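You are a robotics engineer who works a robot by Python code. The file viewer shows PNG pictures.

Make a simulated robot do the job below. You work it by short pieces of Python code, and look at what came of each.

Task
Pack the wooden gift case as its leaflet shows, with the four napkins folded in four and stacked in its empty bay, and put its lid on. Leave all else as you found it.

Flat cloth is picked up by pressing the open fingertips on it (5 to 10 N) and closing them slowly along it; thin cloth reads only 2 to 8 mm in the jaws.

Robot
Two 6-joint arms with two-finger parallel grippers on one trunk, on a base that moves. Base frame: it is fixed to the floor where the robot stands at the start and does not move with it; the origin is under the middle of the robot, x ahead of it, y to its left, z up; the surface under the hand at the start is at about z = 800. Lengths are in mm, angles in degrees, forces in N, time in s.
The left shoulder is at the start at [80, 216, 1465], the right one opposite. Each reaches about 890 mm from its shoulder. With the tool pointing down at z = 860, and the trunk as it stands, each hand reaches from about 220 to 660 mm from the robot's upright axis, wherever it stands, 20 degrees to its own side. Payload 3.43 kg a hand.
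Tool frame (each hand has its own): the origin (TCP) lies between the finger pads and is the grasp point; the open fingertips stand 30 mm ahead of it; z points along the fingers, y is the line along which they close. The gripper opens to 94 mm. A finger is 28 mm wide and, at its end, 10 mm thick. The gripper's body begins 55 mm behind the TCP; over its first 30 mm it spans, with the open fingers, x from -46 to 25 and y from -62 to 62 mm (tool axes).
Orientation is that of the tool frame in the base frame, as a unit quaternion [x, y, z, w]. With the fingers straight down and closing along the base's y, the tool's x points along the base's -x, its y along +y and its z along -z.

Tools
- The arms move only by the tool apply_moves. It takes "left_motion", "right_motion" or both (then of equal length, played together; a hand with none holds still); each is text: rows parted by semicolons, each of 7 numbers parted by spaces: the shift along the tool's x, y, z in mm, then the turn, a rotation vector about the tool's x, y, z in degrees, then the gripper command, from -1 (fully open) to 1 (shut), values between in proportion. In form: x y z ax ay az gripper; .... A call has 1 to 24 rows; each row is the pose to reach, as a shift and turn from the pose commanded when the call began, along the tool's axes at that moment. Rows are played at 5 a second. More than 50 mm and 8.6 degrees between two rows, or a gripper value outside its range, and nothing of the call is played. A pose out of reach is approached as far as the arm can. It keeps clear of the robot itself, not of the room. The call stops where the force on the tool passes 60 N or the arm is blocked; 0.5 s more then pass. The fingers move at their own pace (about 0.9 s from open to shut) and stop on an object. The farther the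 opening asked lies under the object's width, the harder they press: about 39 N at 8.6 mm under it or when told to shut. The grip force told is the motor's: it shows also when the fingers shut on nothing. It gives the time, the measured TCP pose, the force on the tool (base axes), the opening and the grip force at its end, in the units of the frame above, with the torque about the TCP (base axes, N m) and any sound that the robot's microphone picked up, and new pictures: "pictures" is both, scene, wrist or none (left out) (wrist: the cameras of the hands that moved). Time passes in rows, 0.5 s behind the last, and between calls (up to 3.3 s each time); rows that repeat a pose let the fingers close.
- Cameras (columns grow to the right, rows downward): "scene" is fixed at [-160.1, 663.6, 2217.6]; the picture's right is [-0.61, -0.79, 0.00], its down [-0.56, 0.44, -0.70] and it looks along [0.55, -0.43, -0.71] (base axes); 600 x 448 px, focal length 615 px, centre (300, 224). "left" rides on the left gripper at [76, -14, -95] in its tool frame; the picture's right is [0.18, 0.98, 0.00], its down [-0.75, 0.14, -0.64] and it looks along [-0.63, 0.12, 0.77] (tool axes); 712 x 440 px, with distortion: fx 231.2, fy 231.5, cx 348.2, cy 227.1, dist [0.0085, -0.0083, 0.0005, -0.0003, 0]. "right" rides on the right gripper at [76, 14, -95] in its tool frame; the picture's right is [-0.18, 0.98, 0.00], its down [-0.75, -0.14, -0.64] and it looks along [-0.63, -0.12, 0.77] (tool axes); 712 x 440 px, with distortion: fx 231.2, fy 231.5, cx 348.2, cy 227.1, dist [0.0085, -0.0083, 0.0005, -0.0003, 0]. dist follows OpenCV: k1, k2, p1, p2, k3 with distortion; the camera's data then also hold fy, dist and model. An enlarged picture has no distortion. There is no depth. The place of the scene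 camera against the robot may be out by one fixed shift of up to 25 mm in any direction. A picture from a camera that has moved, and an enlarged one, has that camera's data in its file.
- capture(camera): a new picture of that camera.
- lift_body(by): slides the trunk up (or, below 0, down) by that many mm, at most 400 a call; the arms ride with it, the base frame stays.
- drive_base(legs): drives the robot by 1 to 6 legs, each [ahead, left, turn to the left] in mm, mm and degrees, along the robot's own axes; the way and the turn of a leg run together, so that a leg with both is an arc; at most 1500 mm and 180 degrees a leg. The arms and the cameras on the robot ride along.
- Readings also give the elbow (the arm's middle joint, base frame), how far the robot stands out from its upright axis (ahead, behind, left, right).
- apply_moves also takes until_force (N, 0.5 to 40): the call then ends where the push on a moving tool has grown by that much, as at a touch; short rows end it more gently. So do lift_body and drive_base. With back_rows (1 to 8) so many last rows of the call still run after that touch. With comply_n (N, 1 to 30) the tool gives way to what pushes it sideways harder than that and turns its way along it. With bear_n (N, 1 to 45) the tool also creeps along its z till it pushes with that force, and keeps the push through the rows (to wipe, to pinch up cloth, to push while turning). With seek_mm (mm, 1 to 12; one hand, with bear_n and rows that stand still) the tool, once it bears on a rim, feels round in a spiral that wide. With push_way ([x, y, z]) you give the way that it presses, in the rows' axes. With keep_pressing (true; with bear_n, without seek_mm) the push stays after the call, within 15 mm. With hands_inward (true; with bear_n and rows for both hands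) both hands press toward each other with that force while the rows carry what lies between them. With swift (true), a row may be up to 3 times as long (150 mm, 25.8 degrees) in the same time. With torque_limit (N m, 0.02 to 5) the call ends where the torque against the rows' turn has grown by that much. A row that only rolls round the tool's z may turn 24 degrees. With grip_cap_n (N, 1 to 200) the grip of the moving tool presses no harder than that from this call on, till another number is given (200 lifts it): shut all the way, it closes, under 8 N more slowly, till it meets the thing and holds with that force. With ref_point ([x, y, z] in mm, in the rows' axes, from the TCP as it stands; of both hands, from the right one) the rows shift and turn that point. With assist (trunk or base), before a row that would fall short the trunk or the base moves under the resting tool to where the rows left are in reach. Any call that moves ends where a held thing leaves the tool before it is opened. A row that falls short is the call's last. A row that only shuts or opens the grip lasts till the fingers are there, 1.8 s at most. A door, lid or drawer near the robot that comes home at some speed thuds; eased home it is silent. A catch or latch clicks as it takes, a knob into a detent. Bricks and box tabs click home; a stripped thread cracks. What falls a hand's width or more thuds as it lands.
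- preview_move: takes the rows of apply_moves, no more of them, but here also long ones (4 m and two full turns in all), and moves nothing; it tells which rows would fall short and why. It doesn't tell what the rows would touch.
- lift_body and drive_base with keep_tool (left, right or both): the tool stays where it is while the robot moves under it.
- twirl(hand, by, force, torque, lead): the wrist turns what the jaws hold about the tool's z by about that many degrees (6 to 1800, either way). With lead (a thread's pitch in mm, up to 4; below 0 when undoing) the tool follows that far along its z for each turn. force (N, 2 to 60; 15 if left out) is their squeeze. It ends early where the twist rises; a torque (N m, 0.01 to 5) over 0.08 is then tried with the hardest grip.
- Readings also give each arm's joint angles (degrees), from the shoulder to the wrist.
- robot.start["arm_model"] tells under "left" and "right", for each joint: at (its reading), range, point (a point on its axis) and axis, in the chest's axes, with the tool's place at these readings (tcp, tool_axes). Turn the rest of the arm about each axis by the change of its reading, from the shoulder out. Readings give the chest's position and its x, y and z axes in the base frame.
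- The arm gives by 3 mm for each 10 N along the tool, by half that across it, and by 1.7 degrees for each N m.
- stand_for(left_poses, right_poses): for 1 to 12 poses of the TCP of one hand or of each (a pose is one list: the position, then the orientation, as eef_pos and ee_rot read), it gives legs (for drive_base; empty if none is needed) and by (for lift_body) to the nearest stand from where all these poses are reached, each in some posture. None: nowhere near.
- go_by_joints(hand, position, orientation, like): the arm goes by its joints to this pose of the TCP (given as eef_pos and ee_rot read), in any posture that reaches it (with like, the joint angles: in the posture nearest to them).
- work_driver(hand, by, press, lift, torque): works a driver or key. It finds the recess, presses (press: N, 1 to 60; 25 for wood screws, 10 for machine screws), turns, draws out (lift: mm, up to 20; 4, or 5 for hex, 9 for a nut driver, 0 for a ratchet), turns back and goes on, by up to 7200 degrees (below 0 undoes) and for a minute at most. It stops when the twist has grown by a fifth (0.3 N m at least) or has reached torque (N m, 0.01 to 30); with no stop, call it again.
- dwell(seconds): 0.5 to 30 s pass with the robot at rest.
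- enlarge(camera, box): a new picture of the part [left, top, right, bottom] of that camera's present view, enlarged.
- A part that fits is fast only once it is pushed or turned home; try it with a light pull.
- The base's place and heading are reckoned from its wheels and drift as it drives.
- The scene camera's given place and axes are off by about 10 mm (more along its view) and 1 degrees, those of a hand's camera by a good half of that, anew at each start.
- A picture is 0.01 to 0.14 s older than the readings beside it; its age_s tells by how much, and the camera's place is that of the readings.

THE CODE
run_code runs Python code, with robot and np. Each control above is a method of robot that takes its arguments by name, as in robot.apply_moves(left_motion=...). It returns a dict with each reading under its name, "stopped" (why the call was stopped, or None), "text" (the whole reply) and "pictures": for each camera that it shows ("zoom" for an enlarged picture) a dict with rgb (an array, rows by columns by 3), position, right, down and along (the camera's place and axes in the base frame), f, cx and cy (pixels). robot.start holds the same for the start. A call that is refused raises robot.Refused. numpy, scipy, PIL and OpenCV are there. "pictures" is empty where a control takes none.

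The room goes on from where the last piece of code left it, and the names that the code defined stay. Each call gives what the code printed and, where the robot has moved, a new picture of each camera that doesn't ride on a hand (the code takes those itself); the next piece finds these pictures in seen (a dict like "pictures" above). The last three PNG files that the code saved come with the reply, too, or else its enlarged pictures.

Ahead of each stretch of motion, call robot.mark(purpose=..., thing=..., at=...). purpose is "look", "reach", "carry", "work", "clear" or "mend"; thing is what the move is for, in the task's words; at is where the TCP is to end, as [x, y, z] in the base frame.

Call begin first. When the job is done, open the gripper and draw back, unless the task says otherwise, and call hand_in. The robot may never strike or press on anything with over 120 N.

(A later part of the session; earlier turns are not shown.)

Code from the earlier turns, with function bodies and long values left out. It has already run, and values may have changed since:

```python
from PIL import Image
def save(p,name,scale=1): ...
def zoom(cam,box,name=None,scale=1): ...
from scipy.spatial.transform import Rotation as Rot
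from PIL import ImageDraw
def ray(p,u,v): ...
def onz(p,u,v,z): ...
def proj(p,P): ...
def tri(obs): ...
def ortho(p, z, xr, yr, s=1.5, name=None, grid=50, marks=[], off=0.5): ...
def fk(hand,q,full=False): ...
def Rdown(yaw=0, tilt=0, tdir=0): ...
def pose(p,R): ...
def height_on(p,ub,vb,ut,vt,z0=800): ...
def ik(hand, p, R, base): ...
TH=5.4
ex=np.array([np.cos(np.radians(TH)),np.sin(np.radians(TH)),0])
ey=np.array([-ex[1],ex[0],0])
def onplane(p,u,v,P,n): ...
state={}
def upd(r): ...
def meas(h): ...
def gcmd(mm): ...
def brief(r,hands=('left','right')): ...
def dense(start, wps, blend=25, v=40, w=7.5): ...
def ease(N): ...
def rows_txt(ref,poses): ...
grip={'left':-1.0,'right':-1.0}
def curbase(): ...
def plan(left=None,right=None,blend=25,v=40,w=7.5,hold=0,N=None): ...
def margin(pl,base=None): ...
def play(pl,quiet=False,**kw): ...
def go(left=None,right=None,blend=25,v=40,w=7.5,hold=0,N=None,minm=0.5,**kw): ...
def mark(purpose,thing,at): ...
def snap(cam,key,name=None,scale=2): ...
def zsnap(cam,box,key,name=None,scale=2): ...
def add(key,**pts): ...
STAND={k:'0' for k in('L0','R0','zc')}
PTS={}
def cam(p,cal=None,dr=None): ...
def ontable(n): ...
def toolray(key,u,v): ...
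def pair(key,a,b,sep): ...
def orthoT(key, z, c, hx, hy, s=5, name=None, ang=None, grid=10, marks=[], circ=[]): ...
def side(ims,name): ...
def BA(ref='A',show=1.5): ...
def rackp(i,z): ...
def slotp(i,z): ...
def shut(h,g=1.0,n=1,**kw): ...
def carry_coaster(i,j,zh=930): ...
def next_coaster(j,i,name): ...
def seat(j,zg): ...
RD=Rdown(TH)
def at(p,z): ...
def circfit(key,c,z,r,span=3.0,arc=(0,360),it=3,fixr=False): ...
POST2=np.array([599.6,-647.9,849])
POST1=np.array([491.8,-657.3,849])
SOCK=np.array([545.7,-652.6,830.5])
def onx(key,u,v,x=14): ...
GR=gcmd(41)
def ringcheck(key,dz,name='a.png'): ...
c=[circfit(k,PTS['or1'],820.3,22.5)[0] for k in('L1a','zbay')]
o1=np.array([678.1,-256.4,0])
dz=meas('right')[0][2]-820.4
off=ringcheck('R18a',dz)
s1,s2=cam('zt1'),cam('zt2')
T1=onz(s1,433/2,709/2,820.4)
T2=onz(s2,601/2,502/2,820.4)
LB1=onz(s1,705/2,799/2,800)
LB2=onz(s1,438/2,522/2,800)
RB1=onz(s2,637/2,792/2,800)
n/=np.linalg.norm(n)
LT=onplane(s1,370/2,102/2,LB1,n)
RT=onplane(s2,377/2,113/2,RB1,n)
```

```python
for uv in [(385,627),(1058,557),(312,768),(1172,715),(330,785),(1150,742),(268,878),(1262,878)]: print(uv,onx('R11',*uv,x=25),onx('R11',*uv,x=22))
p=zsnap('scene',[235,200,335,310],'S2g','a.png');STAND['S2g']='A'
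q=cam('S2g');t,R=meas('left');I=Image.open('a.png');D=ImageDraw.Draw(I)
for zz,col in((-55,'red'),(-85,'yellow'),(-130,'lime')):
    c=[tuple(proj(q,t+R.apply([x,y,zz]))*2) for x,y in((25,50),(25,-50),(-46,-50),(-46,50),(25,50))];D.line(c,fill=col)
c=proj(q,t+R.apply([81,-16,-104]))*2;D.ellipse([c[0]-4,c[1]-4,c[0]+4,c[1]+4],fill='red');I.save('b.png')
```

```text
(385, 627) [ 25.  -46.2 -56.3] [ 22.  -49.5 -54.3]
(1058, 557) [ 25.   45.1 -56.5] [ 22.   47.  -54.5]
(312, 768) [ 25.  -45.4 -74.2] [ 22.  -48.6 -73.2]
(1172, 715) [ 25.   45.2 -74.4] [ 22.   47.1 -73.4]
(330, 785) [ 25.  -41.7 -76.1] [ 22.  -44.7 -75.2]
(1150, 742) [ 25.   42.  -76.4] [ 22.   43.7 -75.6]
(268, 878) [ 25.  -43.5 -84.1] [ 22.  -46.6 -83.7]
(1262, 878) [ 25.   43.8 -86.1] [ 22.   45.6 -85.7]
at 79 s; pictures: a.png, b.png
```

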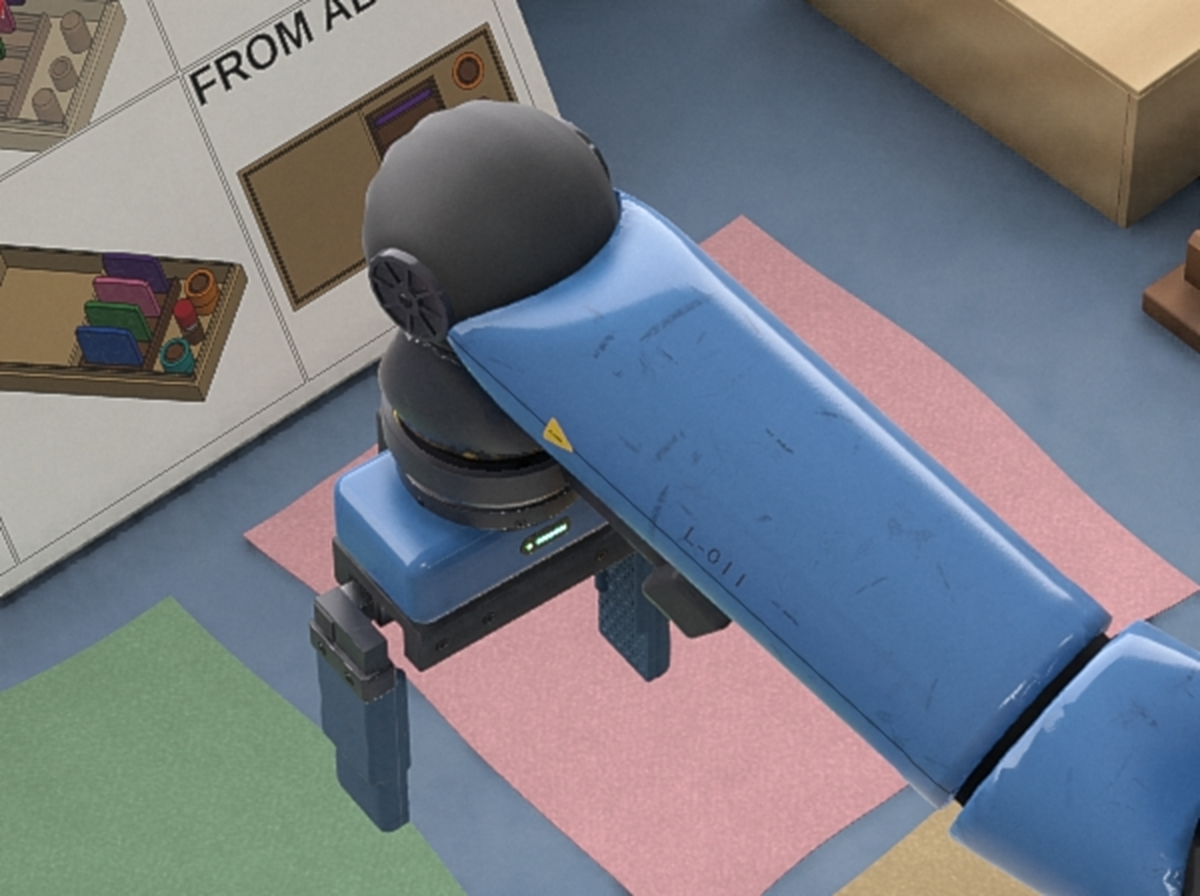

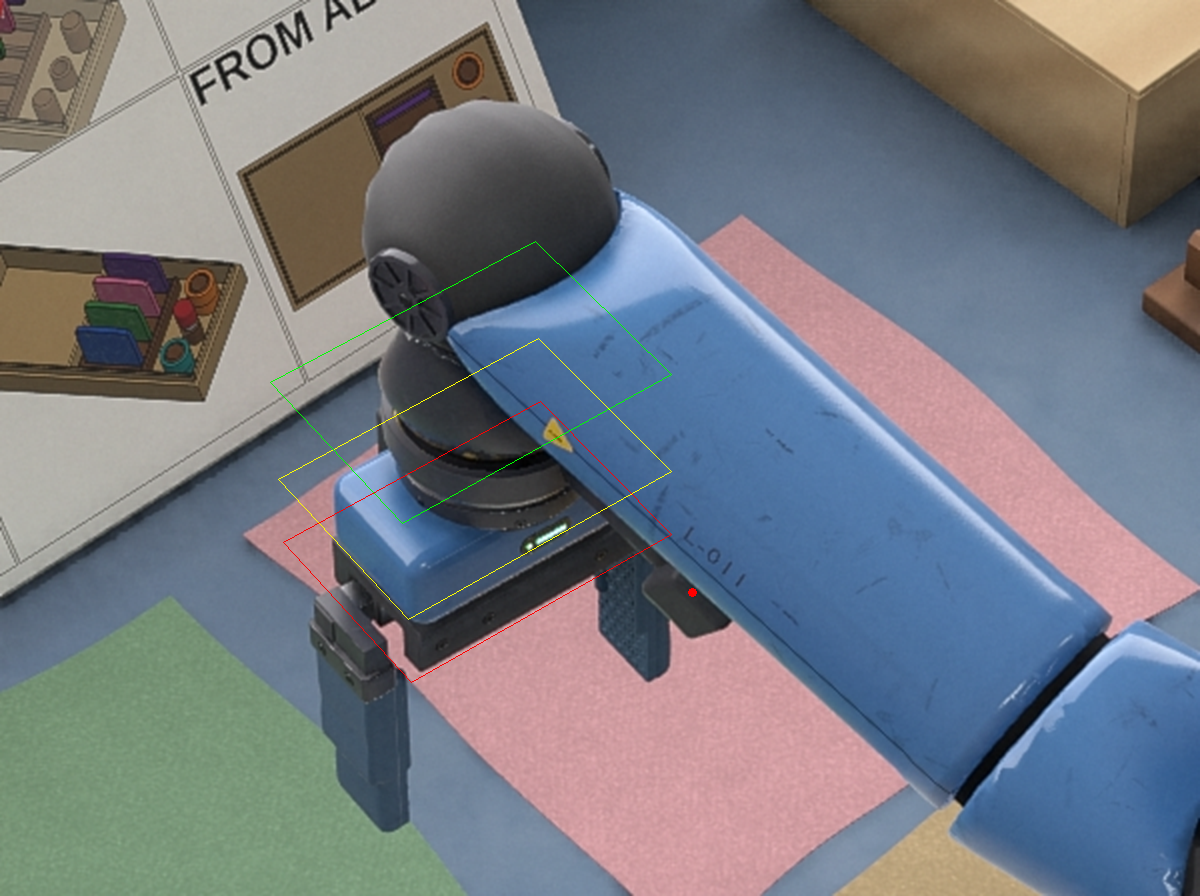

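```python
T1=np.array([996.2,331.7,0]);T2=np.array([1082.3,-234.5,0]);STOP=np.array([720.5,-460.3,877.])
def ringpose(c,zb,tilt,az=TH):
    # TCP pose that holds a ring whose axis is at c and whose bottom is at zb
    R=Rdown(az,tilt,az);zt=R.as_matrix()[:,2];t=np.radians(tilt)
    zc=zb+2.7+14*np.sin(t)+12*np.cos(t)
    return at(c,zc)-18*zt,R
for tilt in(15,20,25):
  res=[]
  for bx,by in[(170,-30),(185,-30),(185,-60),(195,-60),(195,-30),(190,0),(205,-100)]:
    for h in(-35,-45,-55):
      for cz in range(1200,1440,10):
        m=ik('left',*ringpose(T1,800,tilt),(bx,by,h,cz))[1]
        if m>3: res.append((cz,bx,by,h))
  print('T1',tilt,sorted(res,reverse=True)[:8])
  res=[]
  for bx in(205,215,225):
   for by in(-280,-310,-340,-370):
    for h in(-35,-45,-55):
      for cz in range(1200,1440,10):
        m=ik('left',*ringpose(T2,800,tilt),(bx,by,h,cz))[1]
        if m>3: res.append((cz,bx,by,h,round(min(ik('left',*ringpose(POST1,z,tilt),(bx,by,h,cz))[1] for z in(823,870)),1)))
  print('T2',tilt,sorted(res,reverse=True)[:8])
for nm,ps in {'T1':[pose(*ringpose(T1,800,20))],'T2':[pose(*ringpose(T2,800,20))]}.items(): print(nm,robot.stand_for(left_poses=ps)['text'])
ortho(cam('S1'),800,(250,700),(-600,500),1.2,'a.png');
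print(onz(cam('R0'),530,25,0),onz(cam('R0'),563,12,0),onz(cam('S1a'),572/2,545/2,0),onz(cam('S1a'),545/2,515/2,0))
```

```text
T1 15 [(1360, 190, 0, -45), (1360, 190, 0, -55), (1350, 195, -30, -45), (1350, 190, 0, -35), (1350, 190, 0, -45), (1350, 190, 0, -55), (1340, 195, -30, -35), (1340, 195, -30, -45)]
T2 15 [(1380, 225, -280, -55, np.float64(5.6)), (1380, 225, -310, -55, np.float64(3.9)), (1380, 225, -340, -55, np.float64(2.7)), (1370, 225, -280, -55, np.float64(4.0)), (1370, 225, -310, -55, np.float64(2.3)), (1370, 225, -340, -55, np.float64(1.0)), (1370, 225, -370, -55, np.float64(0.1)), (1360, 225, -280, -55, np.float64(2.3))]
T1 20 [(1390, 190, 0, -45), (1380, 190, 0, -35), (1380, 190, 0, -45), (1380, 190, 0, -55), (1370, 195, -30, -35), (1370, 195, -30, -45), (1370, 190, 0, -35), (1370, 190, 0, -45)]
T2 20 [(1400, 225, -280, -55, np.float64(8.8)), (1400, 225, -310, -55, np.float64(7.2)), (1400, 225, -340, -55, np.float64(5.9)), (1400, 225, -370, -55, np.float64(5.0)), (1390, 225, -280, -55, np.float64(7.2)), (1390, 225, -310, -55, np.float64(5.5)), (1390, 225, -340, -55, np.float64(4.2)), (1390, 225, -370, -55, np.float64(3.3))]
T1 25 [(1410, 190, 0, -45), (1400, 190, 0, -35), (1400, 190, 0, -45), (1400, 190, 0, -55), (1390, 195, -30, -35), (1390, 195, -30, -45), (1390, 190, 0, -35), (1390, 190, 0, -45)]
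T2 25 [(1420, 225, -280, -55, np.float64(12.0)), (1420, 225, -310, -55, np.float64(10.2)), (1420, 225, -340, -55, np.float64(8.9)), (1410, 225, -280, -55, np.float64(10.4)), (1410, 225, -310, -55, np.float64(8.7)), (1410, 225, -340, -55, np.float64(7.3)), (1410, 225, -370, -55, np.float64(6.3)), (1410, 215, -280, -55, np.float64(10.9))]
T1 legs: [[0.0, 225.0, 0.0], [0.0, 0.0, -30.0]]
by: -400.0
T2 legs: [[0.0, 0.0, -60.0]]
by: -400.0
[384.6 286.    0. ] [367.4 387.3   0. ] [ 460.9 -713.7    0. ] [ 494.7 -717.1    0. ]
at 79 s; pictures: scene, a.png
```

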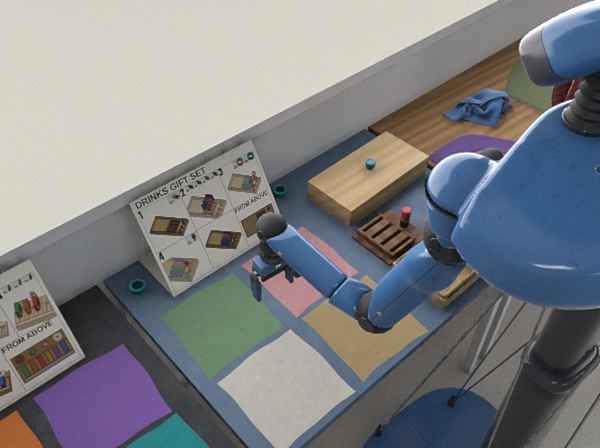

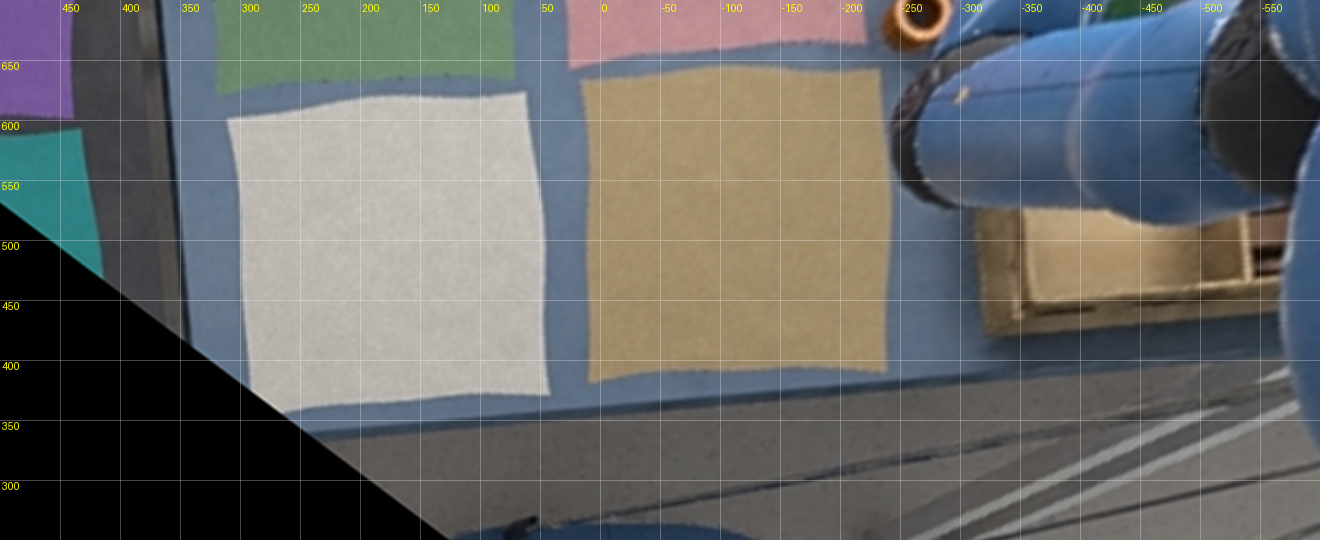

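```python
def plane(key,a,b):
    q=cam(key);o,d1=ray(q,a[0]/2,a[1]/2);_,d2=ray(q,b[0]/2,b[1]/2);n=np.cross(d1,d2);return n/np.linalg.norm(n),o
def line_at(p1,p2,z):
    A=np.array([p1[0][:2],p2[0][:2]]);b=np.array([p1[0]@p1[1]-p1[0][2]*z,p2[0]@p2[1]-p2[0][2]*z]);return np.linalg.solve(A,b)-[188,-254.7]
SP={'A':plane('S1a',(160,800),(790,80)),'B':plane('S1a',(515,655),(895,125)),'C':plane('S1a',(520,660),(925,325)),'D':plane('S1a',(680,880),(978,148))}
RP={'r1':plane('R4',(853,280),(1400,675)),'r2':plane('R4',(856,300),(1300,858)),'r3':plane('R4',(985,440),(1200,765))}
for a in SP:
    for b in RP: print(a,b,[line_at(SP[a],RP[b],z) for z in(200,300,780,1100)])
```

```text
A r1 [array([ 312.3, -263. ]), array([ 289.6, -262.7]), array([ 181. , -261.7]), array([ 108.5, -261. ])]
A r2 [array([ 333.7, -380.6]), array([ 306.4, -354.8]), array([ 175.4, -230.9]), array([  88. , -148.3])]
A r3 [array([ 360.5, -528.1]), array([ 329.3, -480.8]), array([ 179.5, -253.8]), array([  79.7, -102.4])]
B r1 [array([ 159. , -148.6]), array([ 147.6, -156.8]), array([  93.1, -196.2]), array([  56.8, -222.4])]
B r2 [array([ 166.5, -180.9]), array([ 150.3, -168.3]), array([  72.5, -107.9]), array([ 20.6, -67.7])]
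B r3 [array([ 197.5, -313.1]), array([ 176.2, -278.9]), array([  74. , -114.6]), array([ 5.9, -5.1])]
C r1 [array([ 172. , -158.3]), array([ 146.7, -156.1]), array([  25.3, -145.5]), array([ -55.7, -138.5])]
C r2 [array([ 172.5, -188. ]), array([ 146.8, -164.1]), array([ 23.8, -49.7]), array([-58.3,  26.6])]
C r3 [array([ 174. , -282.1]), array([ 148.1, -241.8]), array([ 23.7, -48.3]), array([-59.2,  80.8])]
D r1 [array([-110.3,   52.3]), array([-94.6,  23.9]), array([ -19.6, -112.1]), array([  30.4, -202.7])]
D r2 [array([-182.8,  236.7]), array([-169.3,  213.7]), array([-104.3,  103.4]), array([-61. ,  29.9])]
D r3 [array([-143.4,  136.6]), array([-139.1,  137. ]), array([-118.4,  139.3]), array([-104.6,  140.8])]
at 79 s; pictures: none, as the robot has not moved
```

```python
for cz in(1350,1365,1380):
    C=(192,-25,-50,cz);E=(218,-270,-50,cz)
    print(cz,'T1',[round(ik('left',*ringpose(T1-d*ex,z,20),C)[1],1) for d,z in((0,800),(30,850),(150,880))],
      'T2',[round(ik('left',*ringpose(T2-d*ex,z,20),E)[1],1) for d,z in((0,800),(30,850),(150,900))],
      'post',[round(ik('left',*ringpose(POST1,z,20),E)[1],1) for z in(823,860,900)],
      'mid',[round(ik('left',*ringpose(c,z,20,az),E)[1],1) for c,z,az in(([700,-560],900,-30),([650,-560],900,-50),([600,-650],880,-30),([800,-400],900,0))],
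      'stop',[round(ik('left',at(c,z),Rdown(TH),E)[1],1) for c,z in((STOP,885),(STOP,930),(SOCK,880),(SOCK,930))])
print(ik('left',*ringpose(POST1,823,20),(218,-270,-50,1365)))
print(ik('right',[188+250,-254-480,940],Rdown(-30),curbase()))
```

```text
1350 T1 [np.float64(7.1), np.float64(23.0), np.float64(18.7)] T2 [np.float64(8.7), np.float64(25.2), np.float64(16.1)] post [np.float64(10.9), np.float64(5.0), np.float64(-1.0)] mid [np.float64(12.2), np.float64(12.6), np.float64(14.6), np.float64(9.9)] stop [np.float64(1.3), np.float64(-6.5), np.float64(7.1), np.float64(-1.0)]
1365 T1 [np.float64(4.6), np.float64(20.7), np.float64(21.2)] T2 [np.float64(6.2), np.float64(22.9), np.float64(18.6)] post [np.float64(13.3), np.float64(7.4), np.float64(1.2)] mid [np.float64(14.8), np.float64(15.3), np.float64(17.0), np.float64(12.6)] stop [np.float64(3.9), np.float64(-3.9), np.float64(9.7), np.float64(1.4)]
1380 T1 [np.float64(2.1), np.float64(18.4), np.float64(21.6)] T2 [np.float64(3.6), np.float64(20.5), np.float64(21.1)] post [np.float64(15.8), np.float64(9.8), np.float64(3.5)] mid [np.float64(17.4), np.float64(18.1), np.float64(19.5), np.float64(15.2)] stop [np.float64(6.5), np.float64(-1.3), np.float64(12.2), np.float64(3.8)]
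(array([ -42.3,   19. ,   80.6,  -20.3, -101.7,   93.9]), np.float64(13.330007918006288))
(array([  57.3,   -4.7,  117.5,    0. , -112.8,  -27.4]), np.float64(2.175349877647534))
at 79 s; pictures: none, as the robot has not moved
```

```python
def rebase(p,R,frm,to):
    Z=Rot.from_euler('z',to[2]-frm[2],degrees=True)
    return Z.apply(np.array(p)-[frm[0],frm[1],frm[3]])+[to[0],to[1],to[3]],Z*R
def leg_to(x,y,h):
    b=curbase();d=Rot.from_euler('z',-b[2],degrees=True).apply([x-b[0],y-b[1],0])[:2];th=np.radians(h-b[2])
    if abs(th)>1e-3: d=np.linalg.solve(np.array([[np.sin(th),-(1-np.cos(th))],[1-np.cos(th),np.sin(th)]])/th,d)
    return [float(d[0]),float(d[1]),float(h-b[2])]
print(state['time_s'],meas('right')[0],meas('left')[0],grip)
C=(192,-25,-50,1370)
pre1=ringpose(T1-130*ex+10*ey,860,20)
pL,RL=rebase(*pre1,C,curbase());print(pL)
t,_=meas('right')
pl=plan(right=[(at(t,890),RD,gcmd(50),25),(at(t,925),RD,gcmd(50)),([440,-735,925],Rdown(-20),gcmd(50))],left=[(pL,RL,gcmd(62))],v=45);print(margin(pl),len(pl['left']))
r=play(pl)
mark('reach','teal ring',pre1[0])
lg=leg_to(*C[:3]);print(lg)
r=upd(robot.drive_base(legs=[lg]));brief(r)
cur_stand='C'
snap('left','L3','a.png');STAND['L3']='C'
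```

```text
79.2 [ 599.5 -647.3  859.1] [691.7  68.5 940.3] {'left': -1.0, 'right': -0.06382978723404253}
[348.8 485.3 945.7]
{'left': 6.1, 'right': 5.0} 13
t=82.4 stopped=None base=[188.0, -254.8, -0.1] chest=[ 189.4 -253.5 1420.1]
 left: p=[348.7 484.9 945.4] yaw=55.3 z=[0.197, 0.281, -0.939] F=[ 0.1 -0.8 -2.2] M=[0.3, -0.16, 0.04] open=63.0 grip=0.0 q=[ 85.2  18.6   0.   86.9  10.  -88.1 -28.7]
 right: p=[ 439.6 -735.2  925.2] yaw=-19.7 z=[0.0, 0.0, -1.0] F=[ 0.   0.2 -0.2] M=[-0.03, 0.22, -0.34] open=50.6 grip=0.0 q=[  57.3   -5.     0.   115.2    0.  -110.1  -37.7]
 | left joints allow a turn about the tool's z of: [140.0, -200.0] | right joints allow a turn about the tool's z of: [210.0, -130.0]
[-97.44409043966466, 214.83339190736058, -49.9]
t=85.3 stopped=None base=[191.7, -26.5, -50.4] chest=[ 192.8  -27.  1420.1]
 left: p=[863.4 322.3 945.8] yaw=4.9 z=[0.342, 0.028, -0.939] F=[-0.5  1.1 -1.9] M=[-0.1, -0.03, 0.13] open=63.0 grip=0.1 q=[ 85.2  18.8   0.   86.8   9.9 -88.1 -28.7]
 right: p=[ -18.  -527.1  925.1] yaw=-69.9 z=[0.0, 0.0, -1.0] F=[-0.3  0.2  1.9] M=[-0.02, 0.18, -0.28] open=50.6 grip=0.1 q=[  57.3   -5.     0.   115.2    0.  -110.1  -37.7]
at 85 s; pictures: scene, a.png
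```

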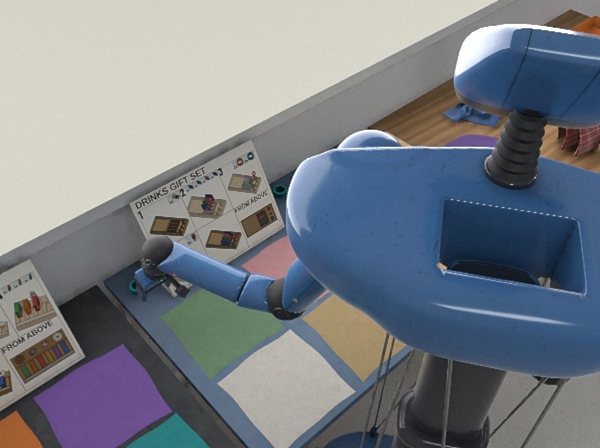

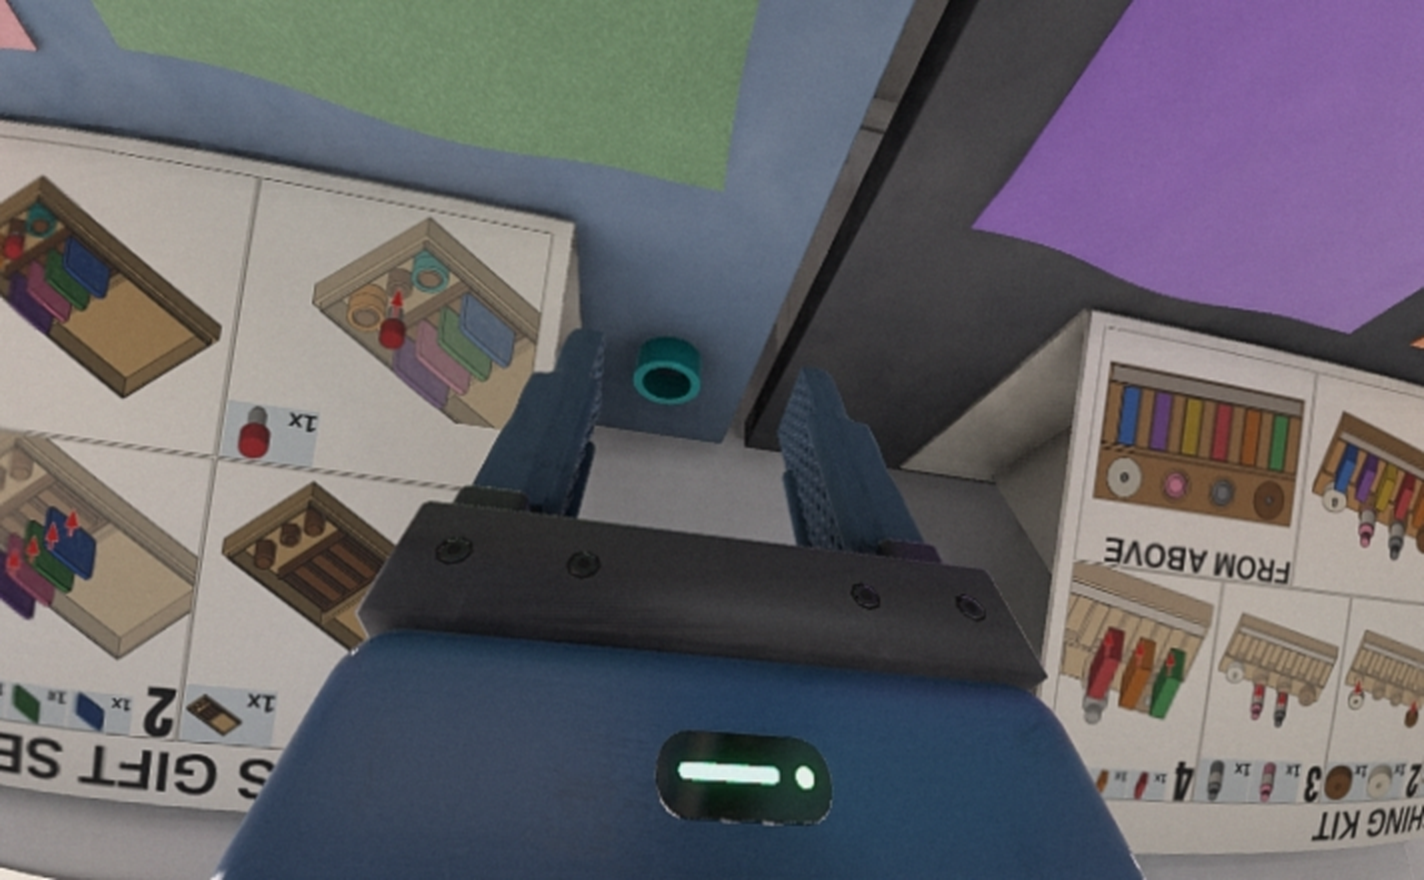

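```python
zsnap('left',[250,80,420,230],'L3a');STAND['L3a']='C'
r=upd(robot.lift_body(by=-50));brief(r,['left'])
zsnap('left',[250,80,420,250],'L4a','a.png');STAND['L4a']='C';snap('left','L4');STAND['L4']='C'
for k in('L3a','L4a'): print(k,[circfit(k,T1,z,22.5,span=6,it=5) for z in(820.4,)],circfit(k,T1,820.4,16.5,span=4,it=5))
q=cam('L3');print(onz(q,724/2,191/2,801),PTS['Gfl'],onz(q,120/2,48/2,801),PTS['Gfr'],onz(q,575/2,221/2,800),LB1)
orthoT('L4a',820.4,T1,100,90,4,'b.png',circ=[(T1,22.5)]);
```

```text
t=86.4 stopped=None base=[191.6, -26.5, -50.4] chest=[ 192.7  -26.2 1370.5]
 left: p=[863.5 323.2 896. ] yaw=5.0 z=[0.342, 0.029, -0.939] F=[-1.   1.2 -2.5] M=[-0.01, -0.28, -0.07] open=63.0 grip=0.1 q=[ 85.2  18.8   0.   86.7   9.9 -88.  -28.7]
L3a [([996.32, 330.96], 19.55, 0.29, 56)] ([997.66, 327.97], 16.57, 0.1, 90)
L4a [([996.59, 330.95], 19.54, 0.3, 55)] ([997.94, 327.94], 16.58, 0.1, 90)
[873.8 327.5 801. ] [870.6 329.7 800.9] [886.3  79.6 801. ] [884.5  82.2 800.6] [910.9 260.3 800. ] [911.  263.2 800. ]
at 86 s; pictures: scene, a.png, b.png
```

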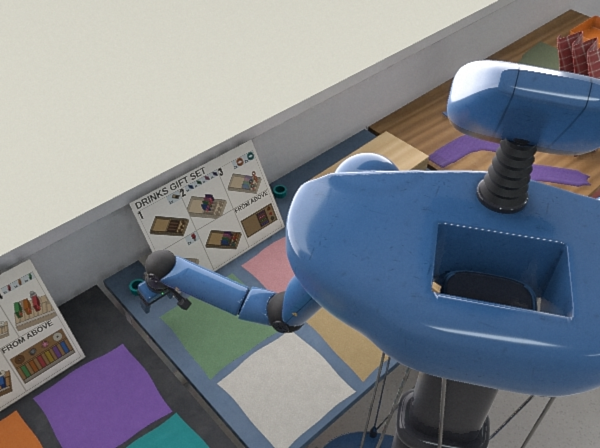

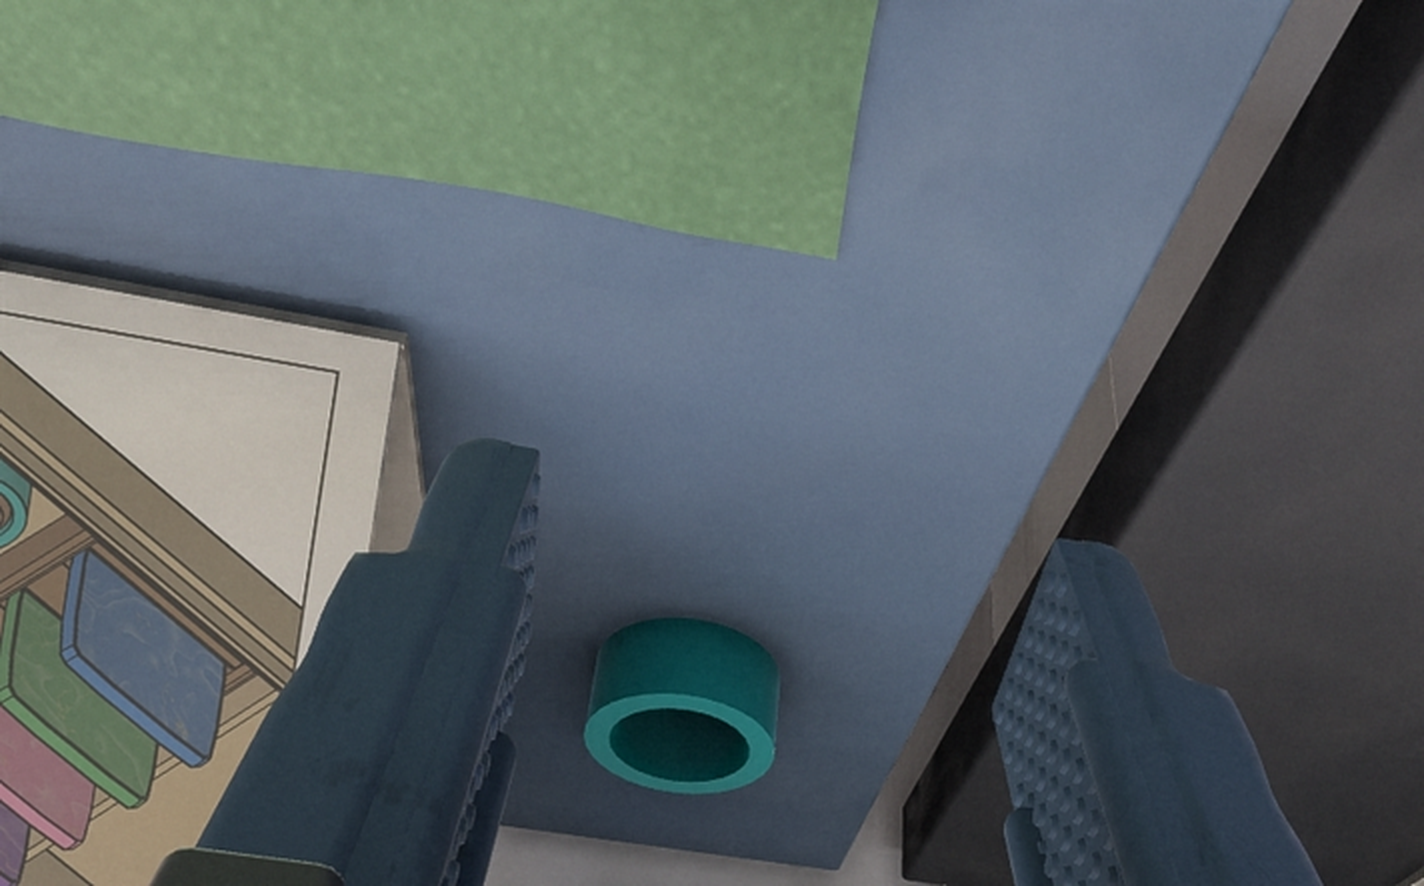

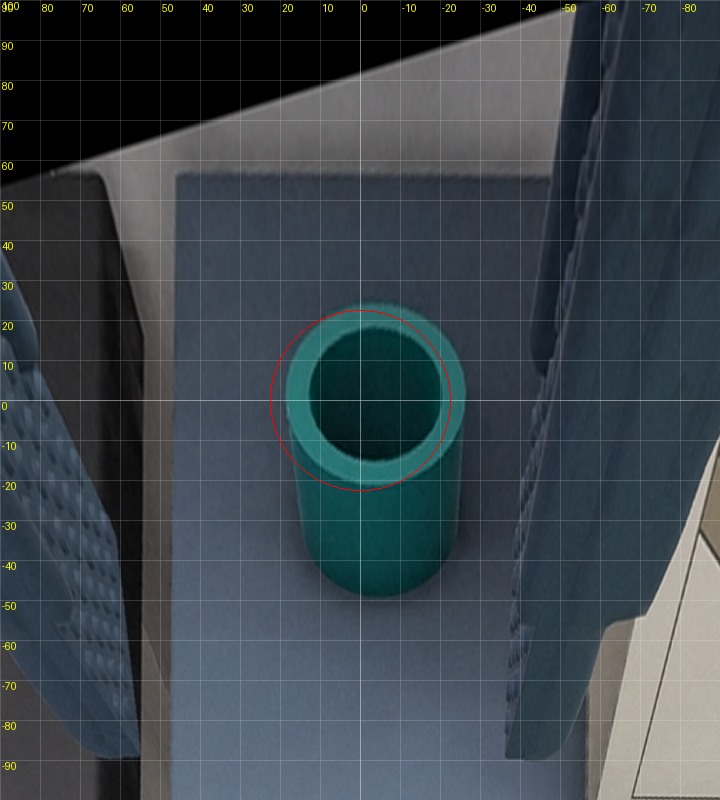

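```python
T1=np.array([997.9,327.9,0]);pg,RT20=ringpose(T1,800,20)
mark('reach','teal ring',pg)
r=go(left=[(ringpose(T1-22*ex,832,20)[0],RT20,gcmd(60),35),(pg,RT20,gcmd(60),14)],blend=15)
def ringL(key,ztop,name='a.png',c=None):
    zsnap('left',[250,100,450,290],key,name);STAND[key]=cur_stand
    t,R=meas('left');c0=t+18*R.as_matrix()[:,2] if c is None else c
    a=circfit(key,c0,ztop,16.55,it=4);print('axis wanted',c0,'ring',a,circfit(key,a[0],ztop,22.5,span=1.5));return np.array([*(np.array(a[0])-t[:2]),0])
o=ringL('L5a',820.4)
```

```text
t=88.3 stopped=None base=[191.6, -26.5, -50.4] chest=[ 193.   -26.1 1370.5]
 left: p=[991.7 327.2 835.3] yaw=5.4 z=[0.338, 0.03, -0.941] F=[ 0.1  0.4 -1.4] M=[-0.03, -0.02, -0.01] open=60.0 grip=0.1 q=[ 78.2  44.1   0.   32.9   8.9 -58.9 -25.8]
 | left joints allow a turn about the tool's z of: [140.0, -190.0]
axis wanted [997.8 327.7 818.4] ring ([996.95, 327.63], 16.55, 0.08, 90) ([996.96, 327.66], 22.42, 0.1, 90)
at 88 s; pictures: scene, a.png
```

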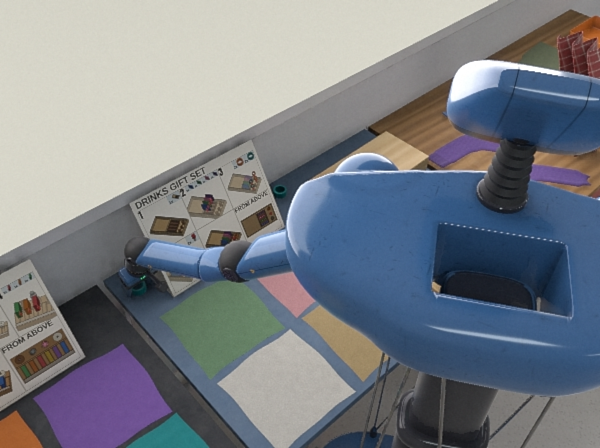

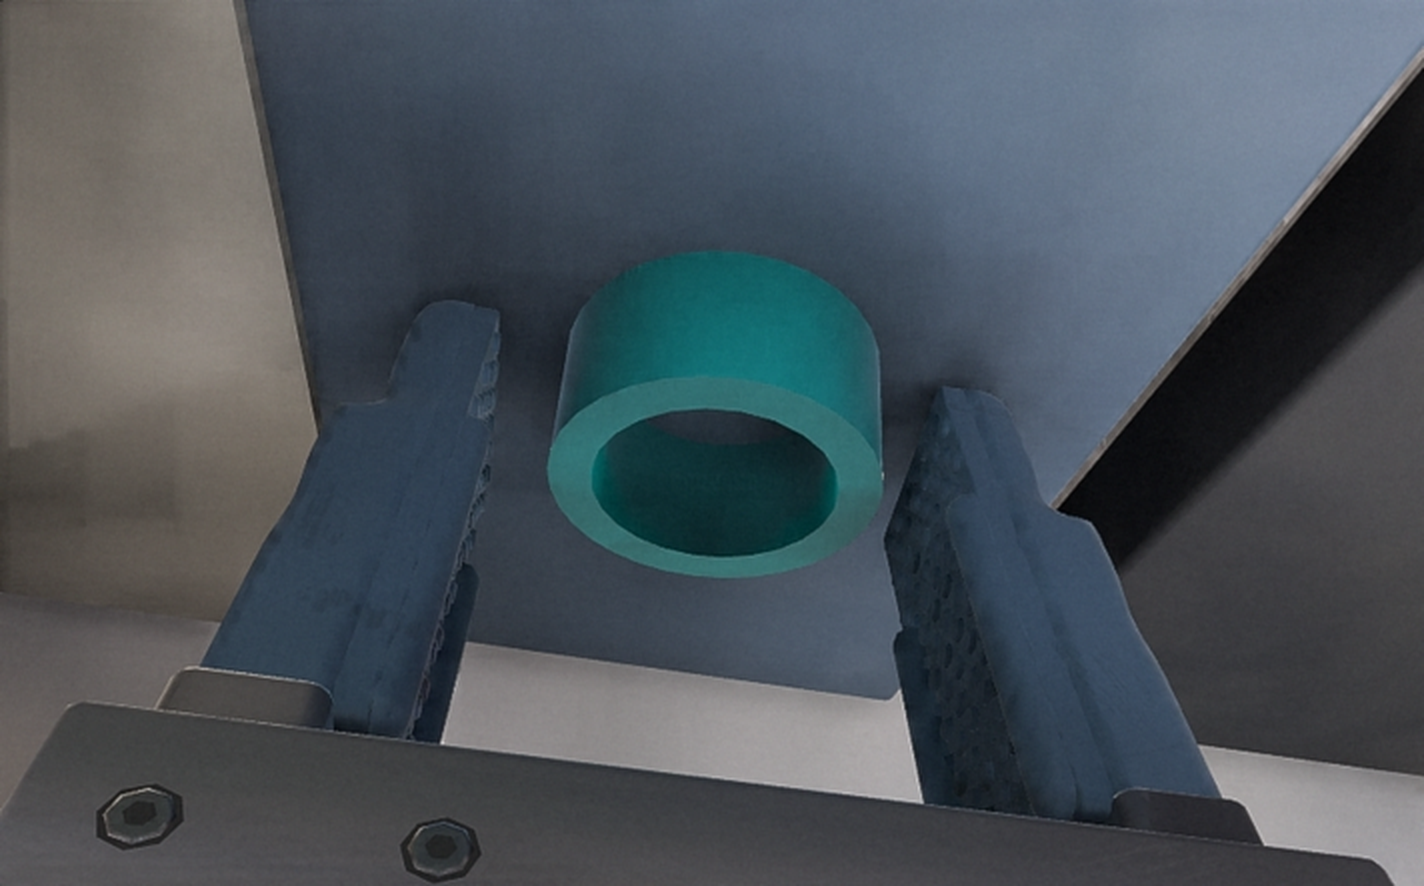

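```python
r=shut('left',GR,n=3,grip_cap_n=10)
assert 43<state['left_opening']<47
dzL=meas('left')[0][2]-820.4
offL=ringL('L6a',820.4);print(offL,dzL)
mark('carry','teal ring',ringpose(POST1,823,20)[0])
r=go(left=[(ringpose(T1-12*ex,840,20)[0],RT20,GR,18),(ringpose(T1-130*ex,865,20)[0],RT20,GR),(ringpose([740,160],875,20)[0],RT20,GR)],blend=30)
assert 43<state['left_opening']<47
E=(218,-270,-50,1370)
lg=leg_to(*E[:3]);print(lg)
r=upd(robot.drive_base(legs=[lg]));brief(r)
cur_stand='E'
snap('left','L7','b.png');STAND['L7']='E'
```

```text
t=90.4 stopped=None base=[191.6, -26.5, -50.4] chest=[ 192.7  -26.3 1370.5]
 left: p=[991.4 327.1 835.8] yaw=5.4 z=[0.338, 0.03, -0.941] F=[-0.7 -0.9 -0.7] M=[0.24, -0.21, -0.01] open=43.0 grip=10.7 q=[ 78.2  44.    0.   33.1   8.8 -59.  -25.8]
 | left joints allow a turn about the tool's z of: [140.0, -190.0]
Traceback (most recent call last):
  File "code51", line 3, in <module>
    assert 43<state['left_opening']<47
           ^^^^^^^^^^^^^^^^^^^^^^^^^^^
AssertionError
at 90 s; pictures: scene
```

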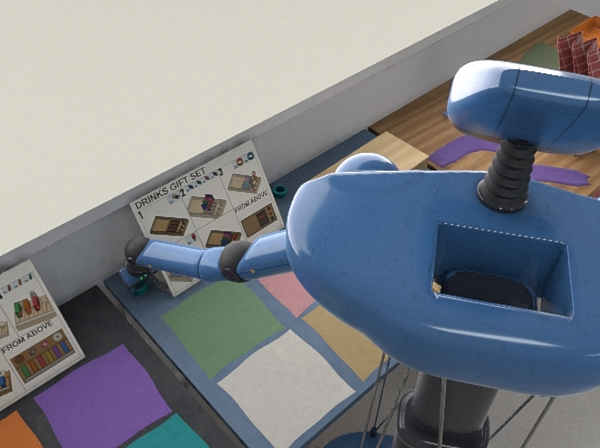

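```python
dzL=meas('left')[0][2]-820.4
offL=ringL('L6a',820.4);print(offL,dzL)
```

```text
axis wanted [997.5 327.6 818.9] ring ([996.1, 326.58], 16.53, 0.1, 90) ([996.15, 326.62], 22.4, 0.1, 82)
[ 4.7 -0.5  0. ] 15.399999999999977
at 90 s; pictures: a.png
```

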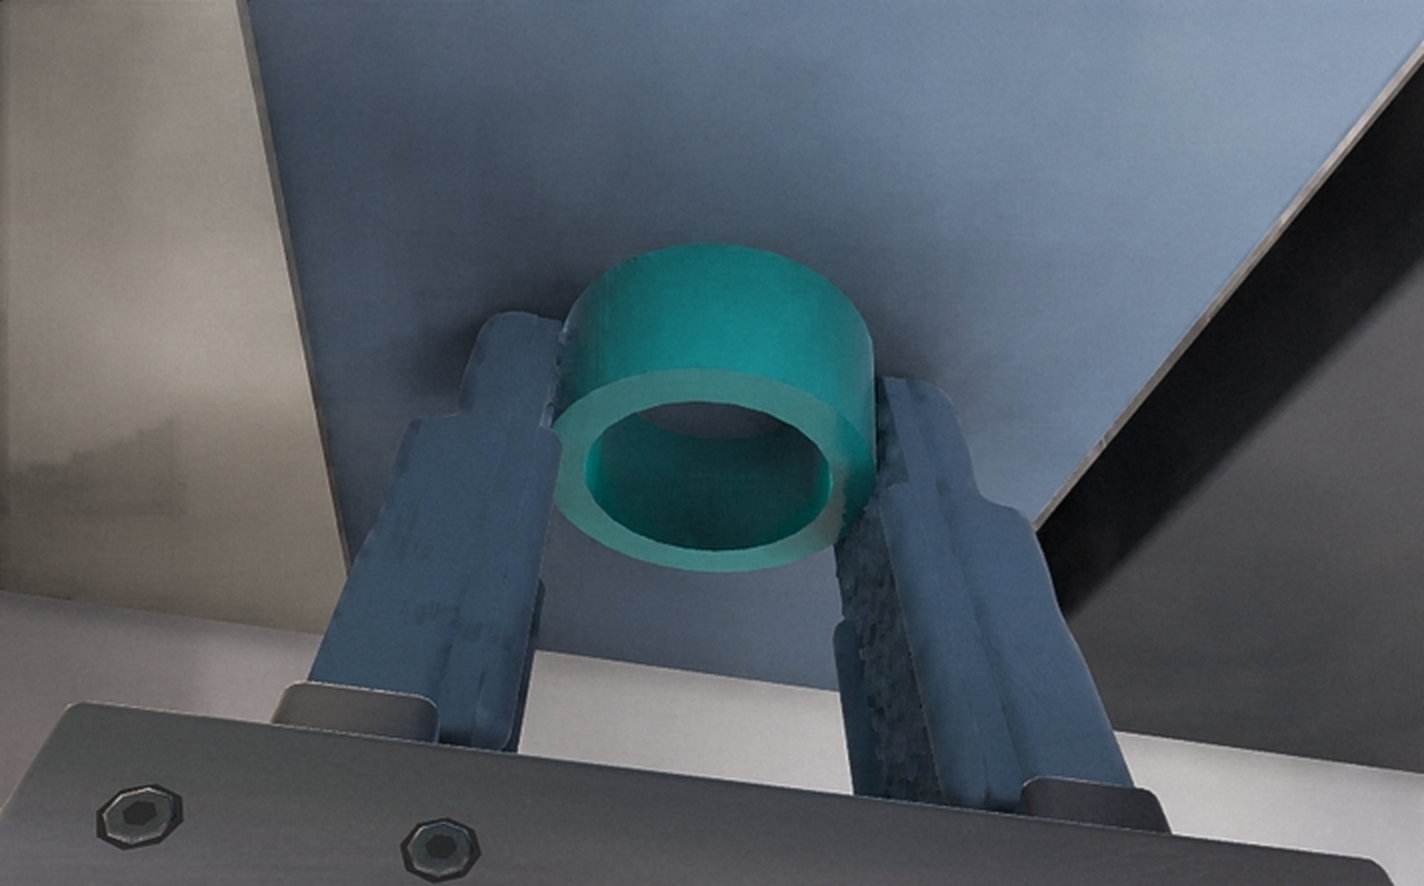

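```python
mark('carry','teal ring',ringpose(POST1,823,20)[0])
r=go(left=[(ringpose(T1-12*ex,840,20)[0],RT20,GR,18),(ringpose(T1-130*ex,865,20)[0],RT20,GR),(ringpose([760,190],875,20)[0],RT20,GR)],blend=30)
assert 42<state['left_opening']<47 and state['left_grasp_force']>5
E=(218,-270,-50,1370)
lg=leg_to(*E[:3]);print(lg)
r=upd(robot.drive_base(legs=[lg]));brief(r)
cur_stand='E'
snap('left','L7','b.png');STAND['L7']='E'
```

```text
t=93.1 stopped=None base=[191.6, -26.5, -50.4] chest=[ 192.6  -26.2 1370.5]
 left: p=[753.1 189.9 909.4] yaw=5.4 z=[0.343, 0.038, -0.938] F=[-0.2  0.4 -1.9] M=[0.01, -0.01, -0.06] open=43.0 grip=11.1 q=[ 76.1  -6.1   0.  120.1   6.7 -94.9 -18.7]
 | left joints allow a turn about the tool's z of: [150.0, -190.0]
[203.56672281856518, -136.54462052745572, 0.3999999999999986]
t=95.7 stopped=None base=[220.9, -266.9, -49.8] chest=[ 219.4 -270.8 1370.5]
 left: p=[777.4 -47.2 909.2] yaw=6.1 z=[0.341, 0.042, -0.939] F=[-1.3  0.  -2.6] M=[-0.09, -0.12, 0.01] open=43.0 grip=11.5 q=[ 76.1  -6.    0.  120.    6.7 -94.9 -18.7]
 right: p=[  15.4 -773.6  874.5] yaw=-69.2 z=[0.0, 0.0, -1.0] F=[ 0.4 -0.2  0.1] M=[-0.05, 0.18, -0.39] open=50.6 grip=0.1 q=[  57.3   -5.     0.   115.     0.  -110.   -37.7]
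at 96 s; pictures: scene, b.png
```

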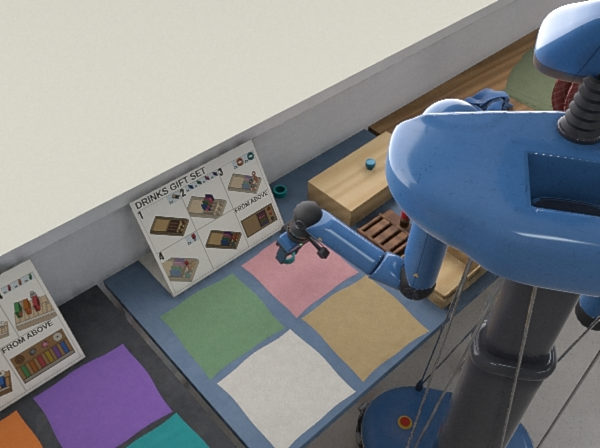

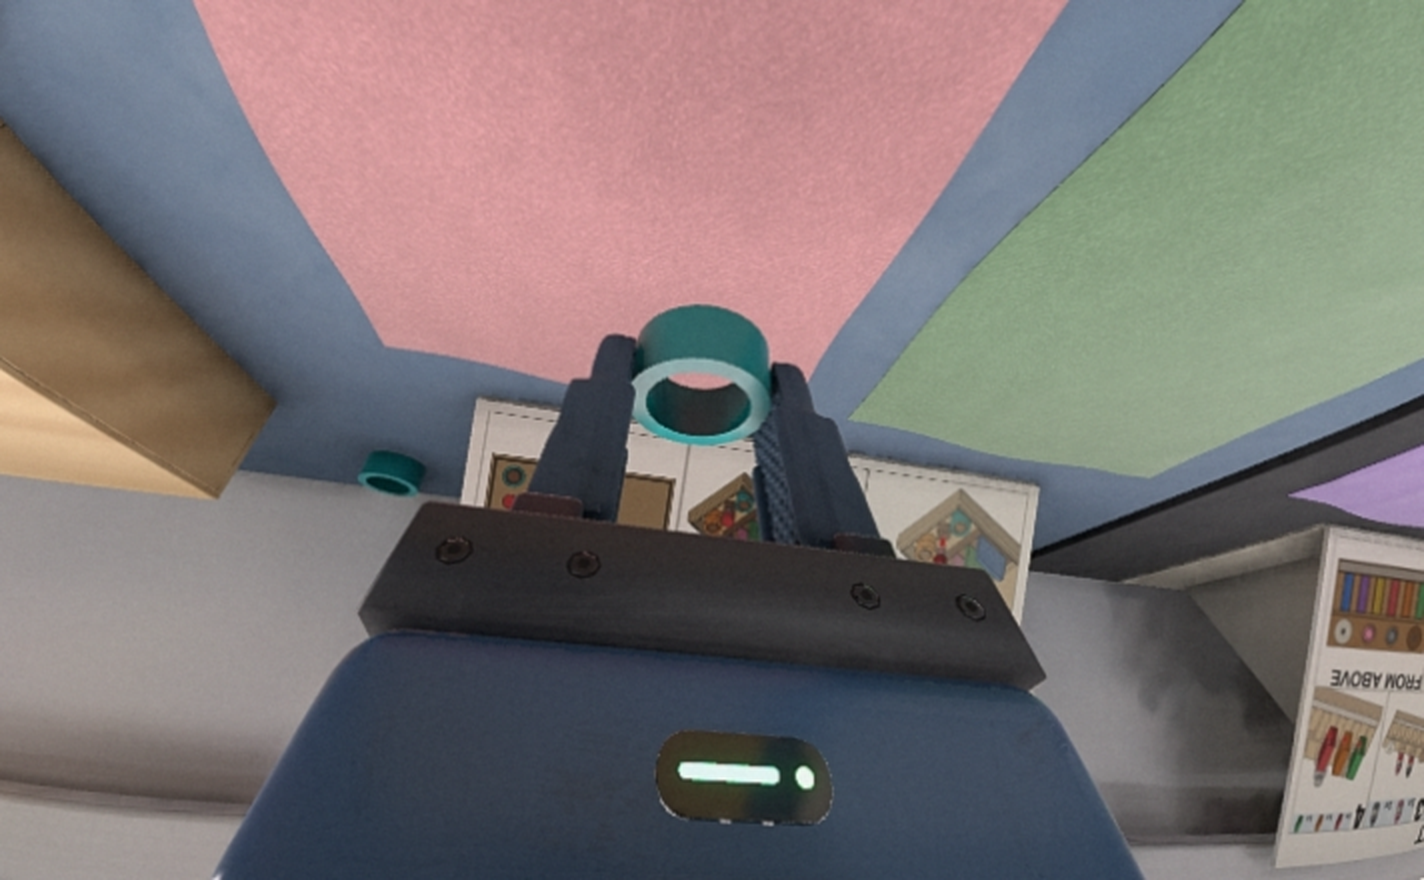

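```python
q=cam('L7');print('drift',onz(q,385/2,346/2,801)-PTS['Pfr'],onz(q,849/2,420/2,801)-PTS['Gfr'],onz(q,276/2,401/2,800)-PTS['lidBfl'])
def rp(c,zb,az=TH,tilt=20): return ringpose(c,zb,tilt,az)
wp=[(*rp([775,-260],903,-8),GR),(*rp([680,-560],905,-15),GR),(*rp([565,-655],892,0),GR),(*rp(POST1,866),GR,25)]
pl=plan(left=wp,blend=60,v=45);print(margin(pl),len(pl['left']))
assert margin(pl)['left']>0.5
r=play(pl)
snap('left','L8','b.png');STAND['L8']='E'
offL=ringL('L8a',meas('left')[0][2]-dzL)
```

```text
drift [-2.6 -1.4  0.6] [ 0.5 -1.5  0.4] [-4.  -2.1  0.4]
{'left': 7.2} 20
t=100.1 stopped=None base=[220.9, -266.7, -49.8] chest=[ 219.  -269.5 1370.5]
 left: p=[ 485.4 -656.6  902.2] yaw=5.3 z=[0.346, 0.03, -0.938] F=[-0.4  0.2 -1.8] M=[0.17, -0.3, 0.12] open=43.0 grip=10.8 q=[ -42.9   19.7    0.    86.4  -21.1 -107.6   91.6]
 | left joints allow a turn about the tool's z of: [260.0, -80.0]
axis wanted [ 491.6 -656.1  885.3] ring ([490.35, -657.09], 16.6, 0.1, 90) ([490.39, -657.09], 22.54, 0.09, 70)
at 100 s; pictures: scene, b.png, a.png
```

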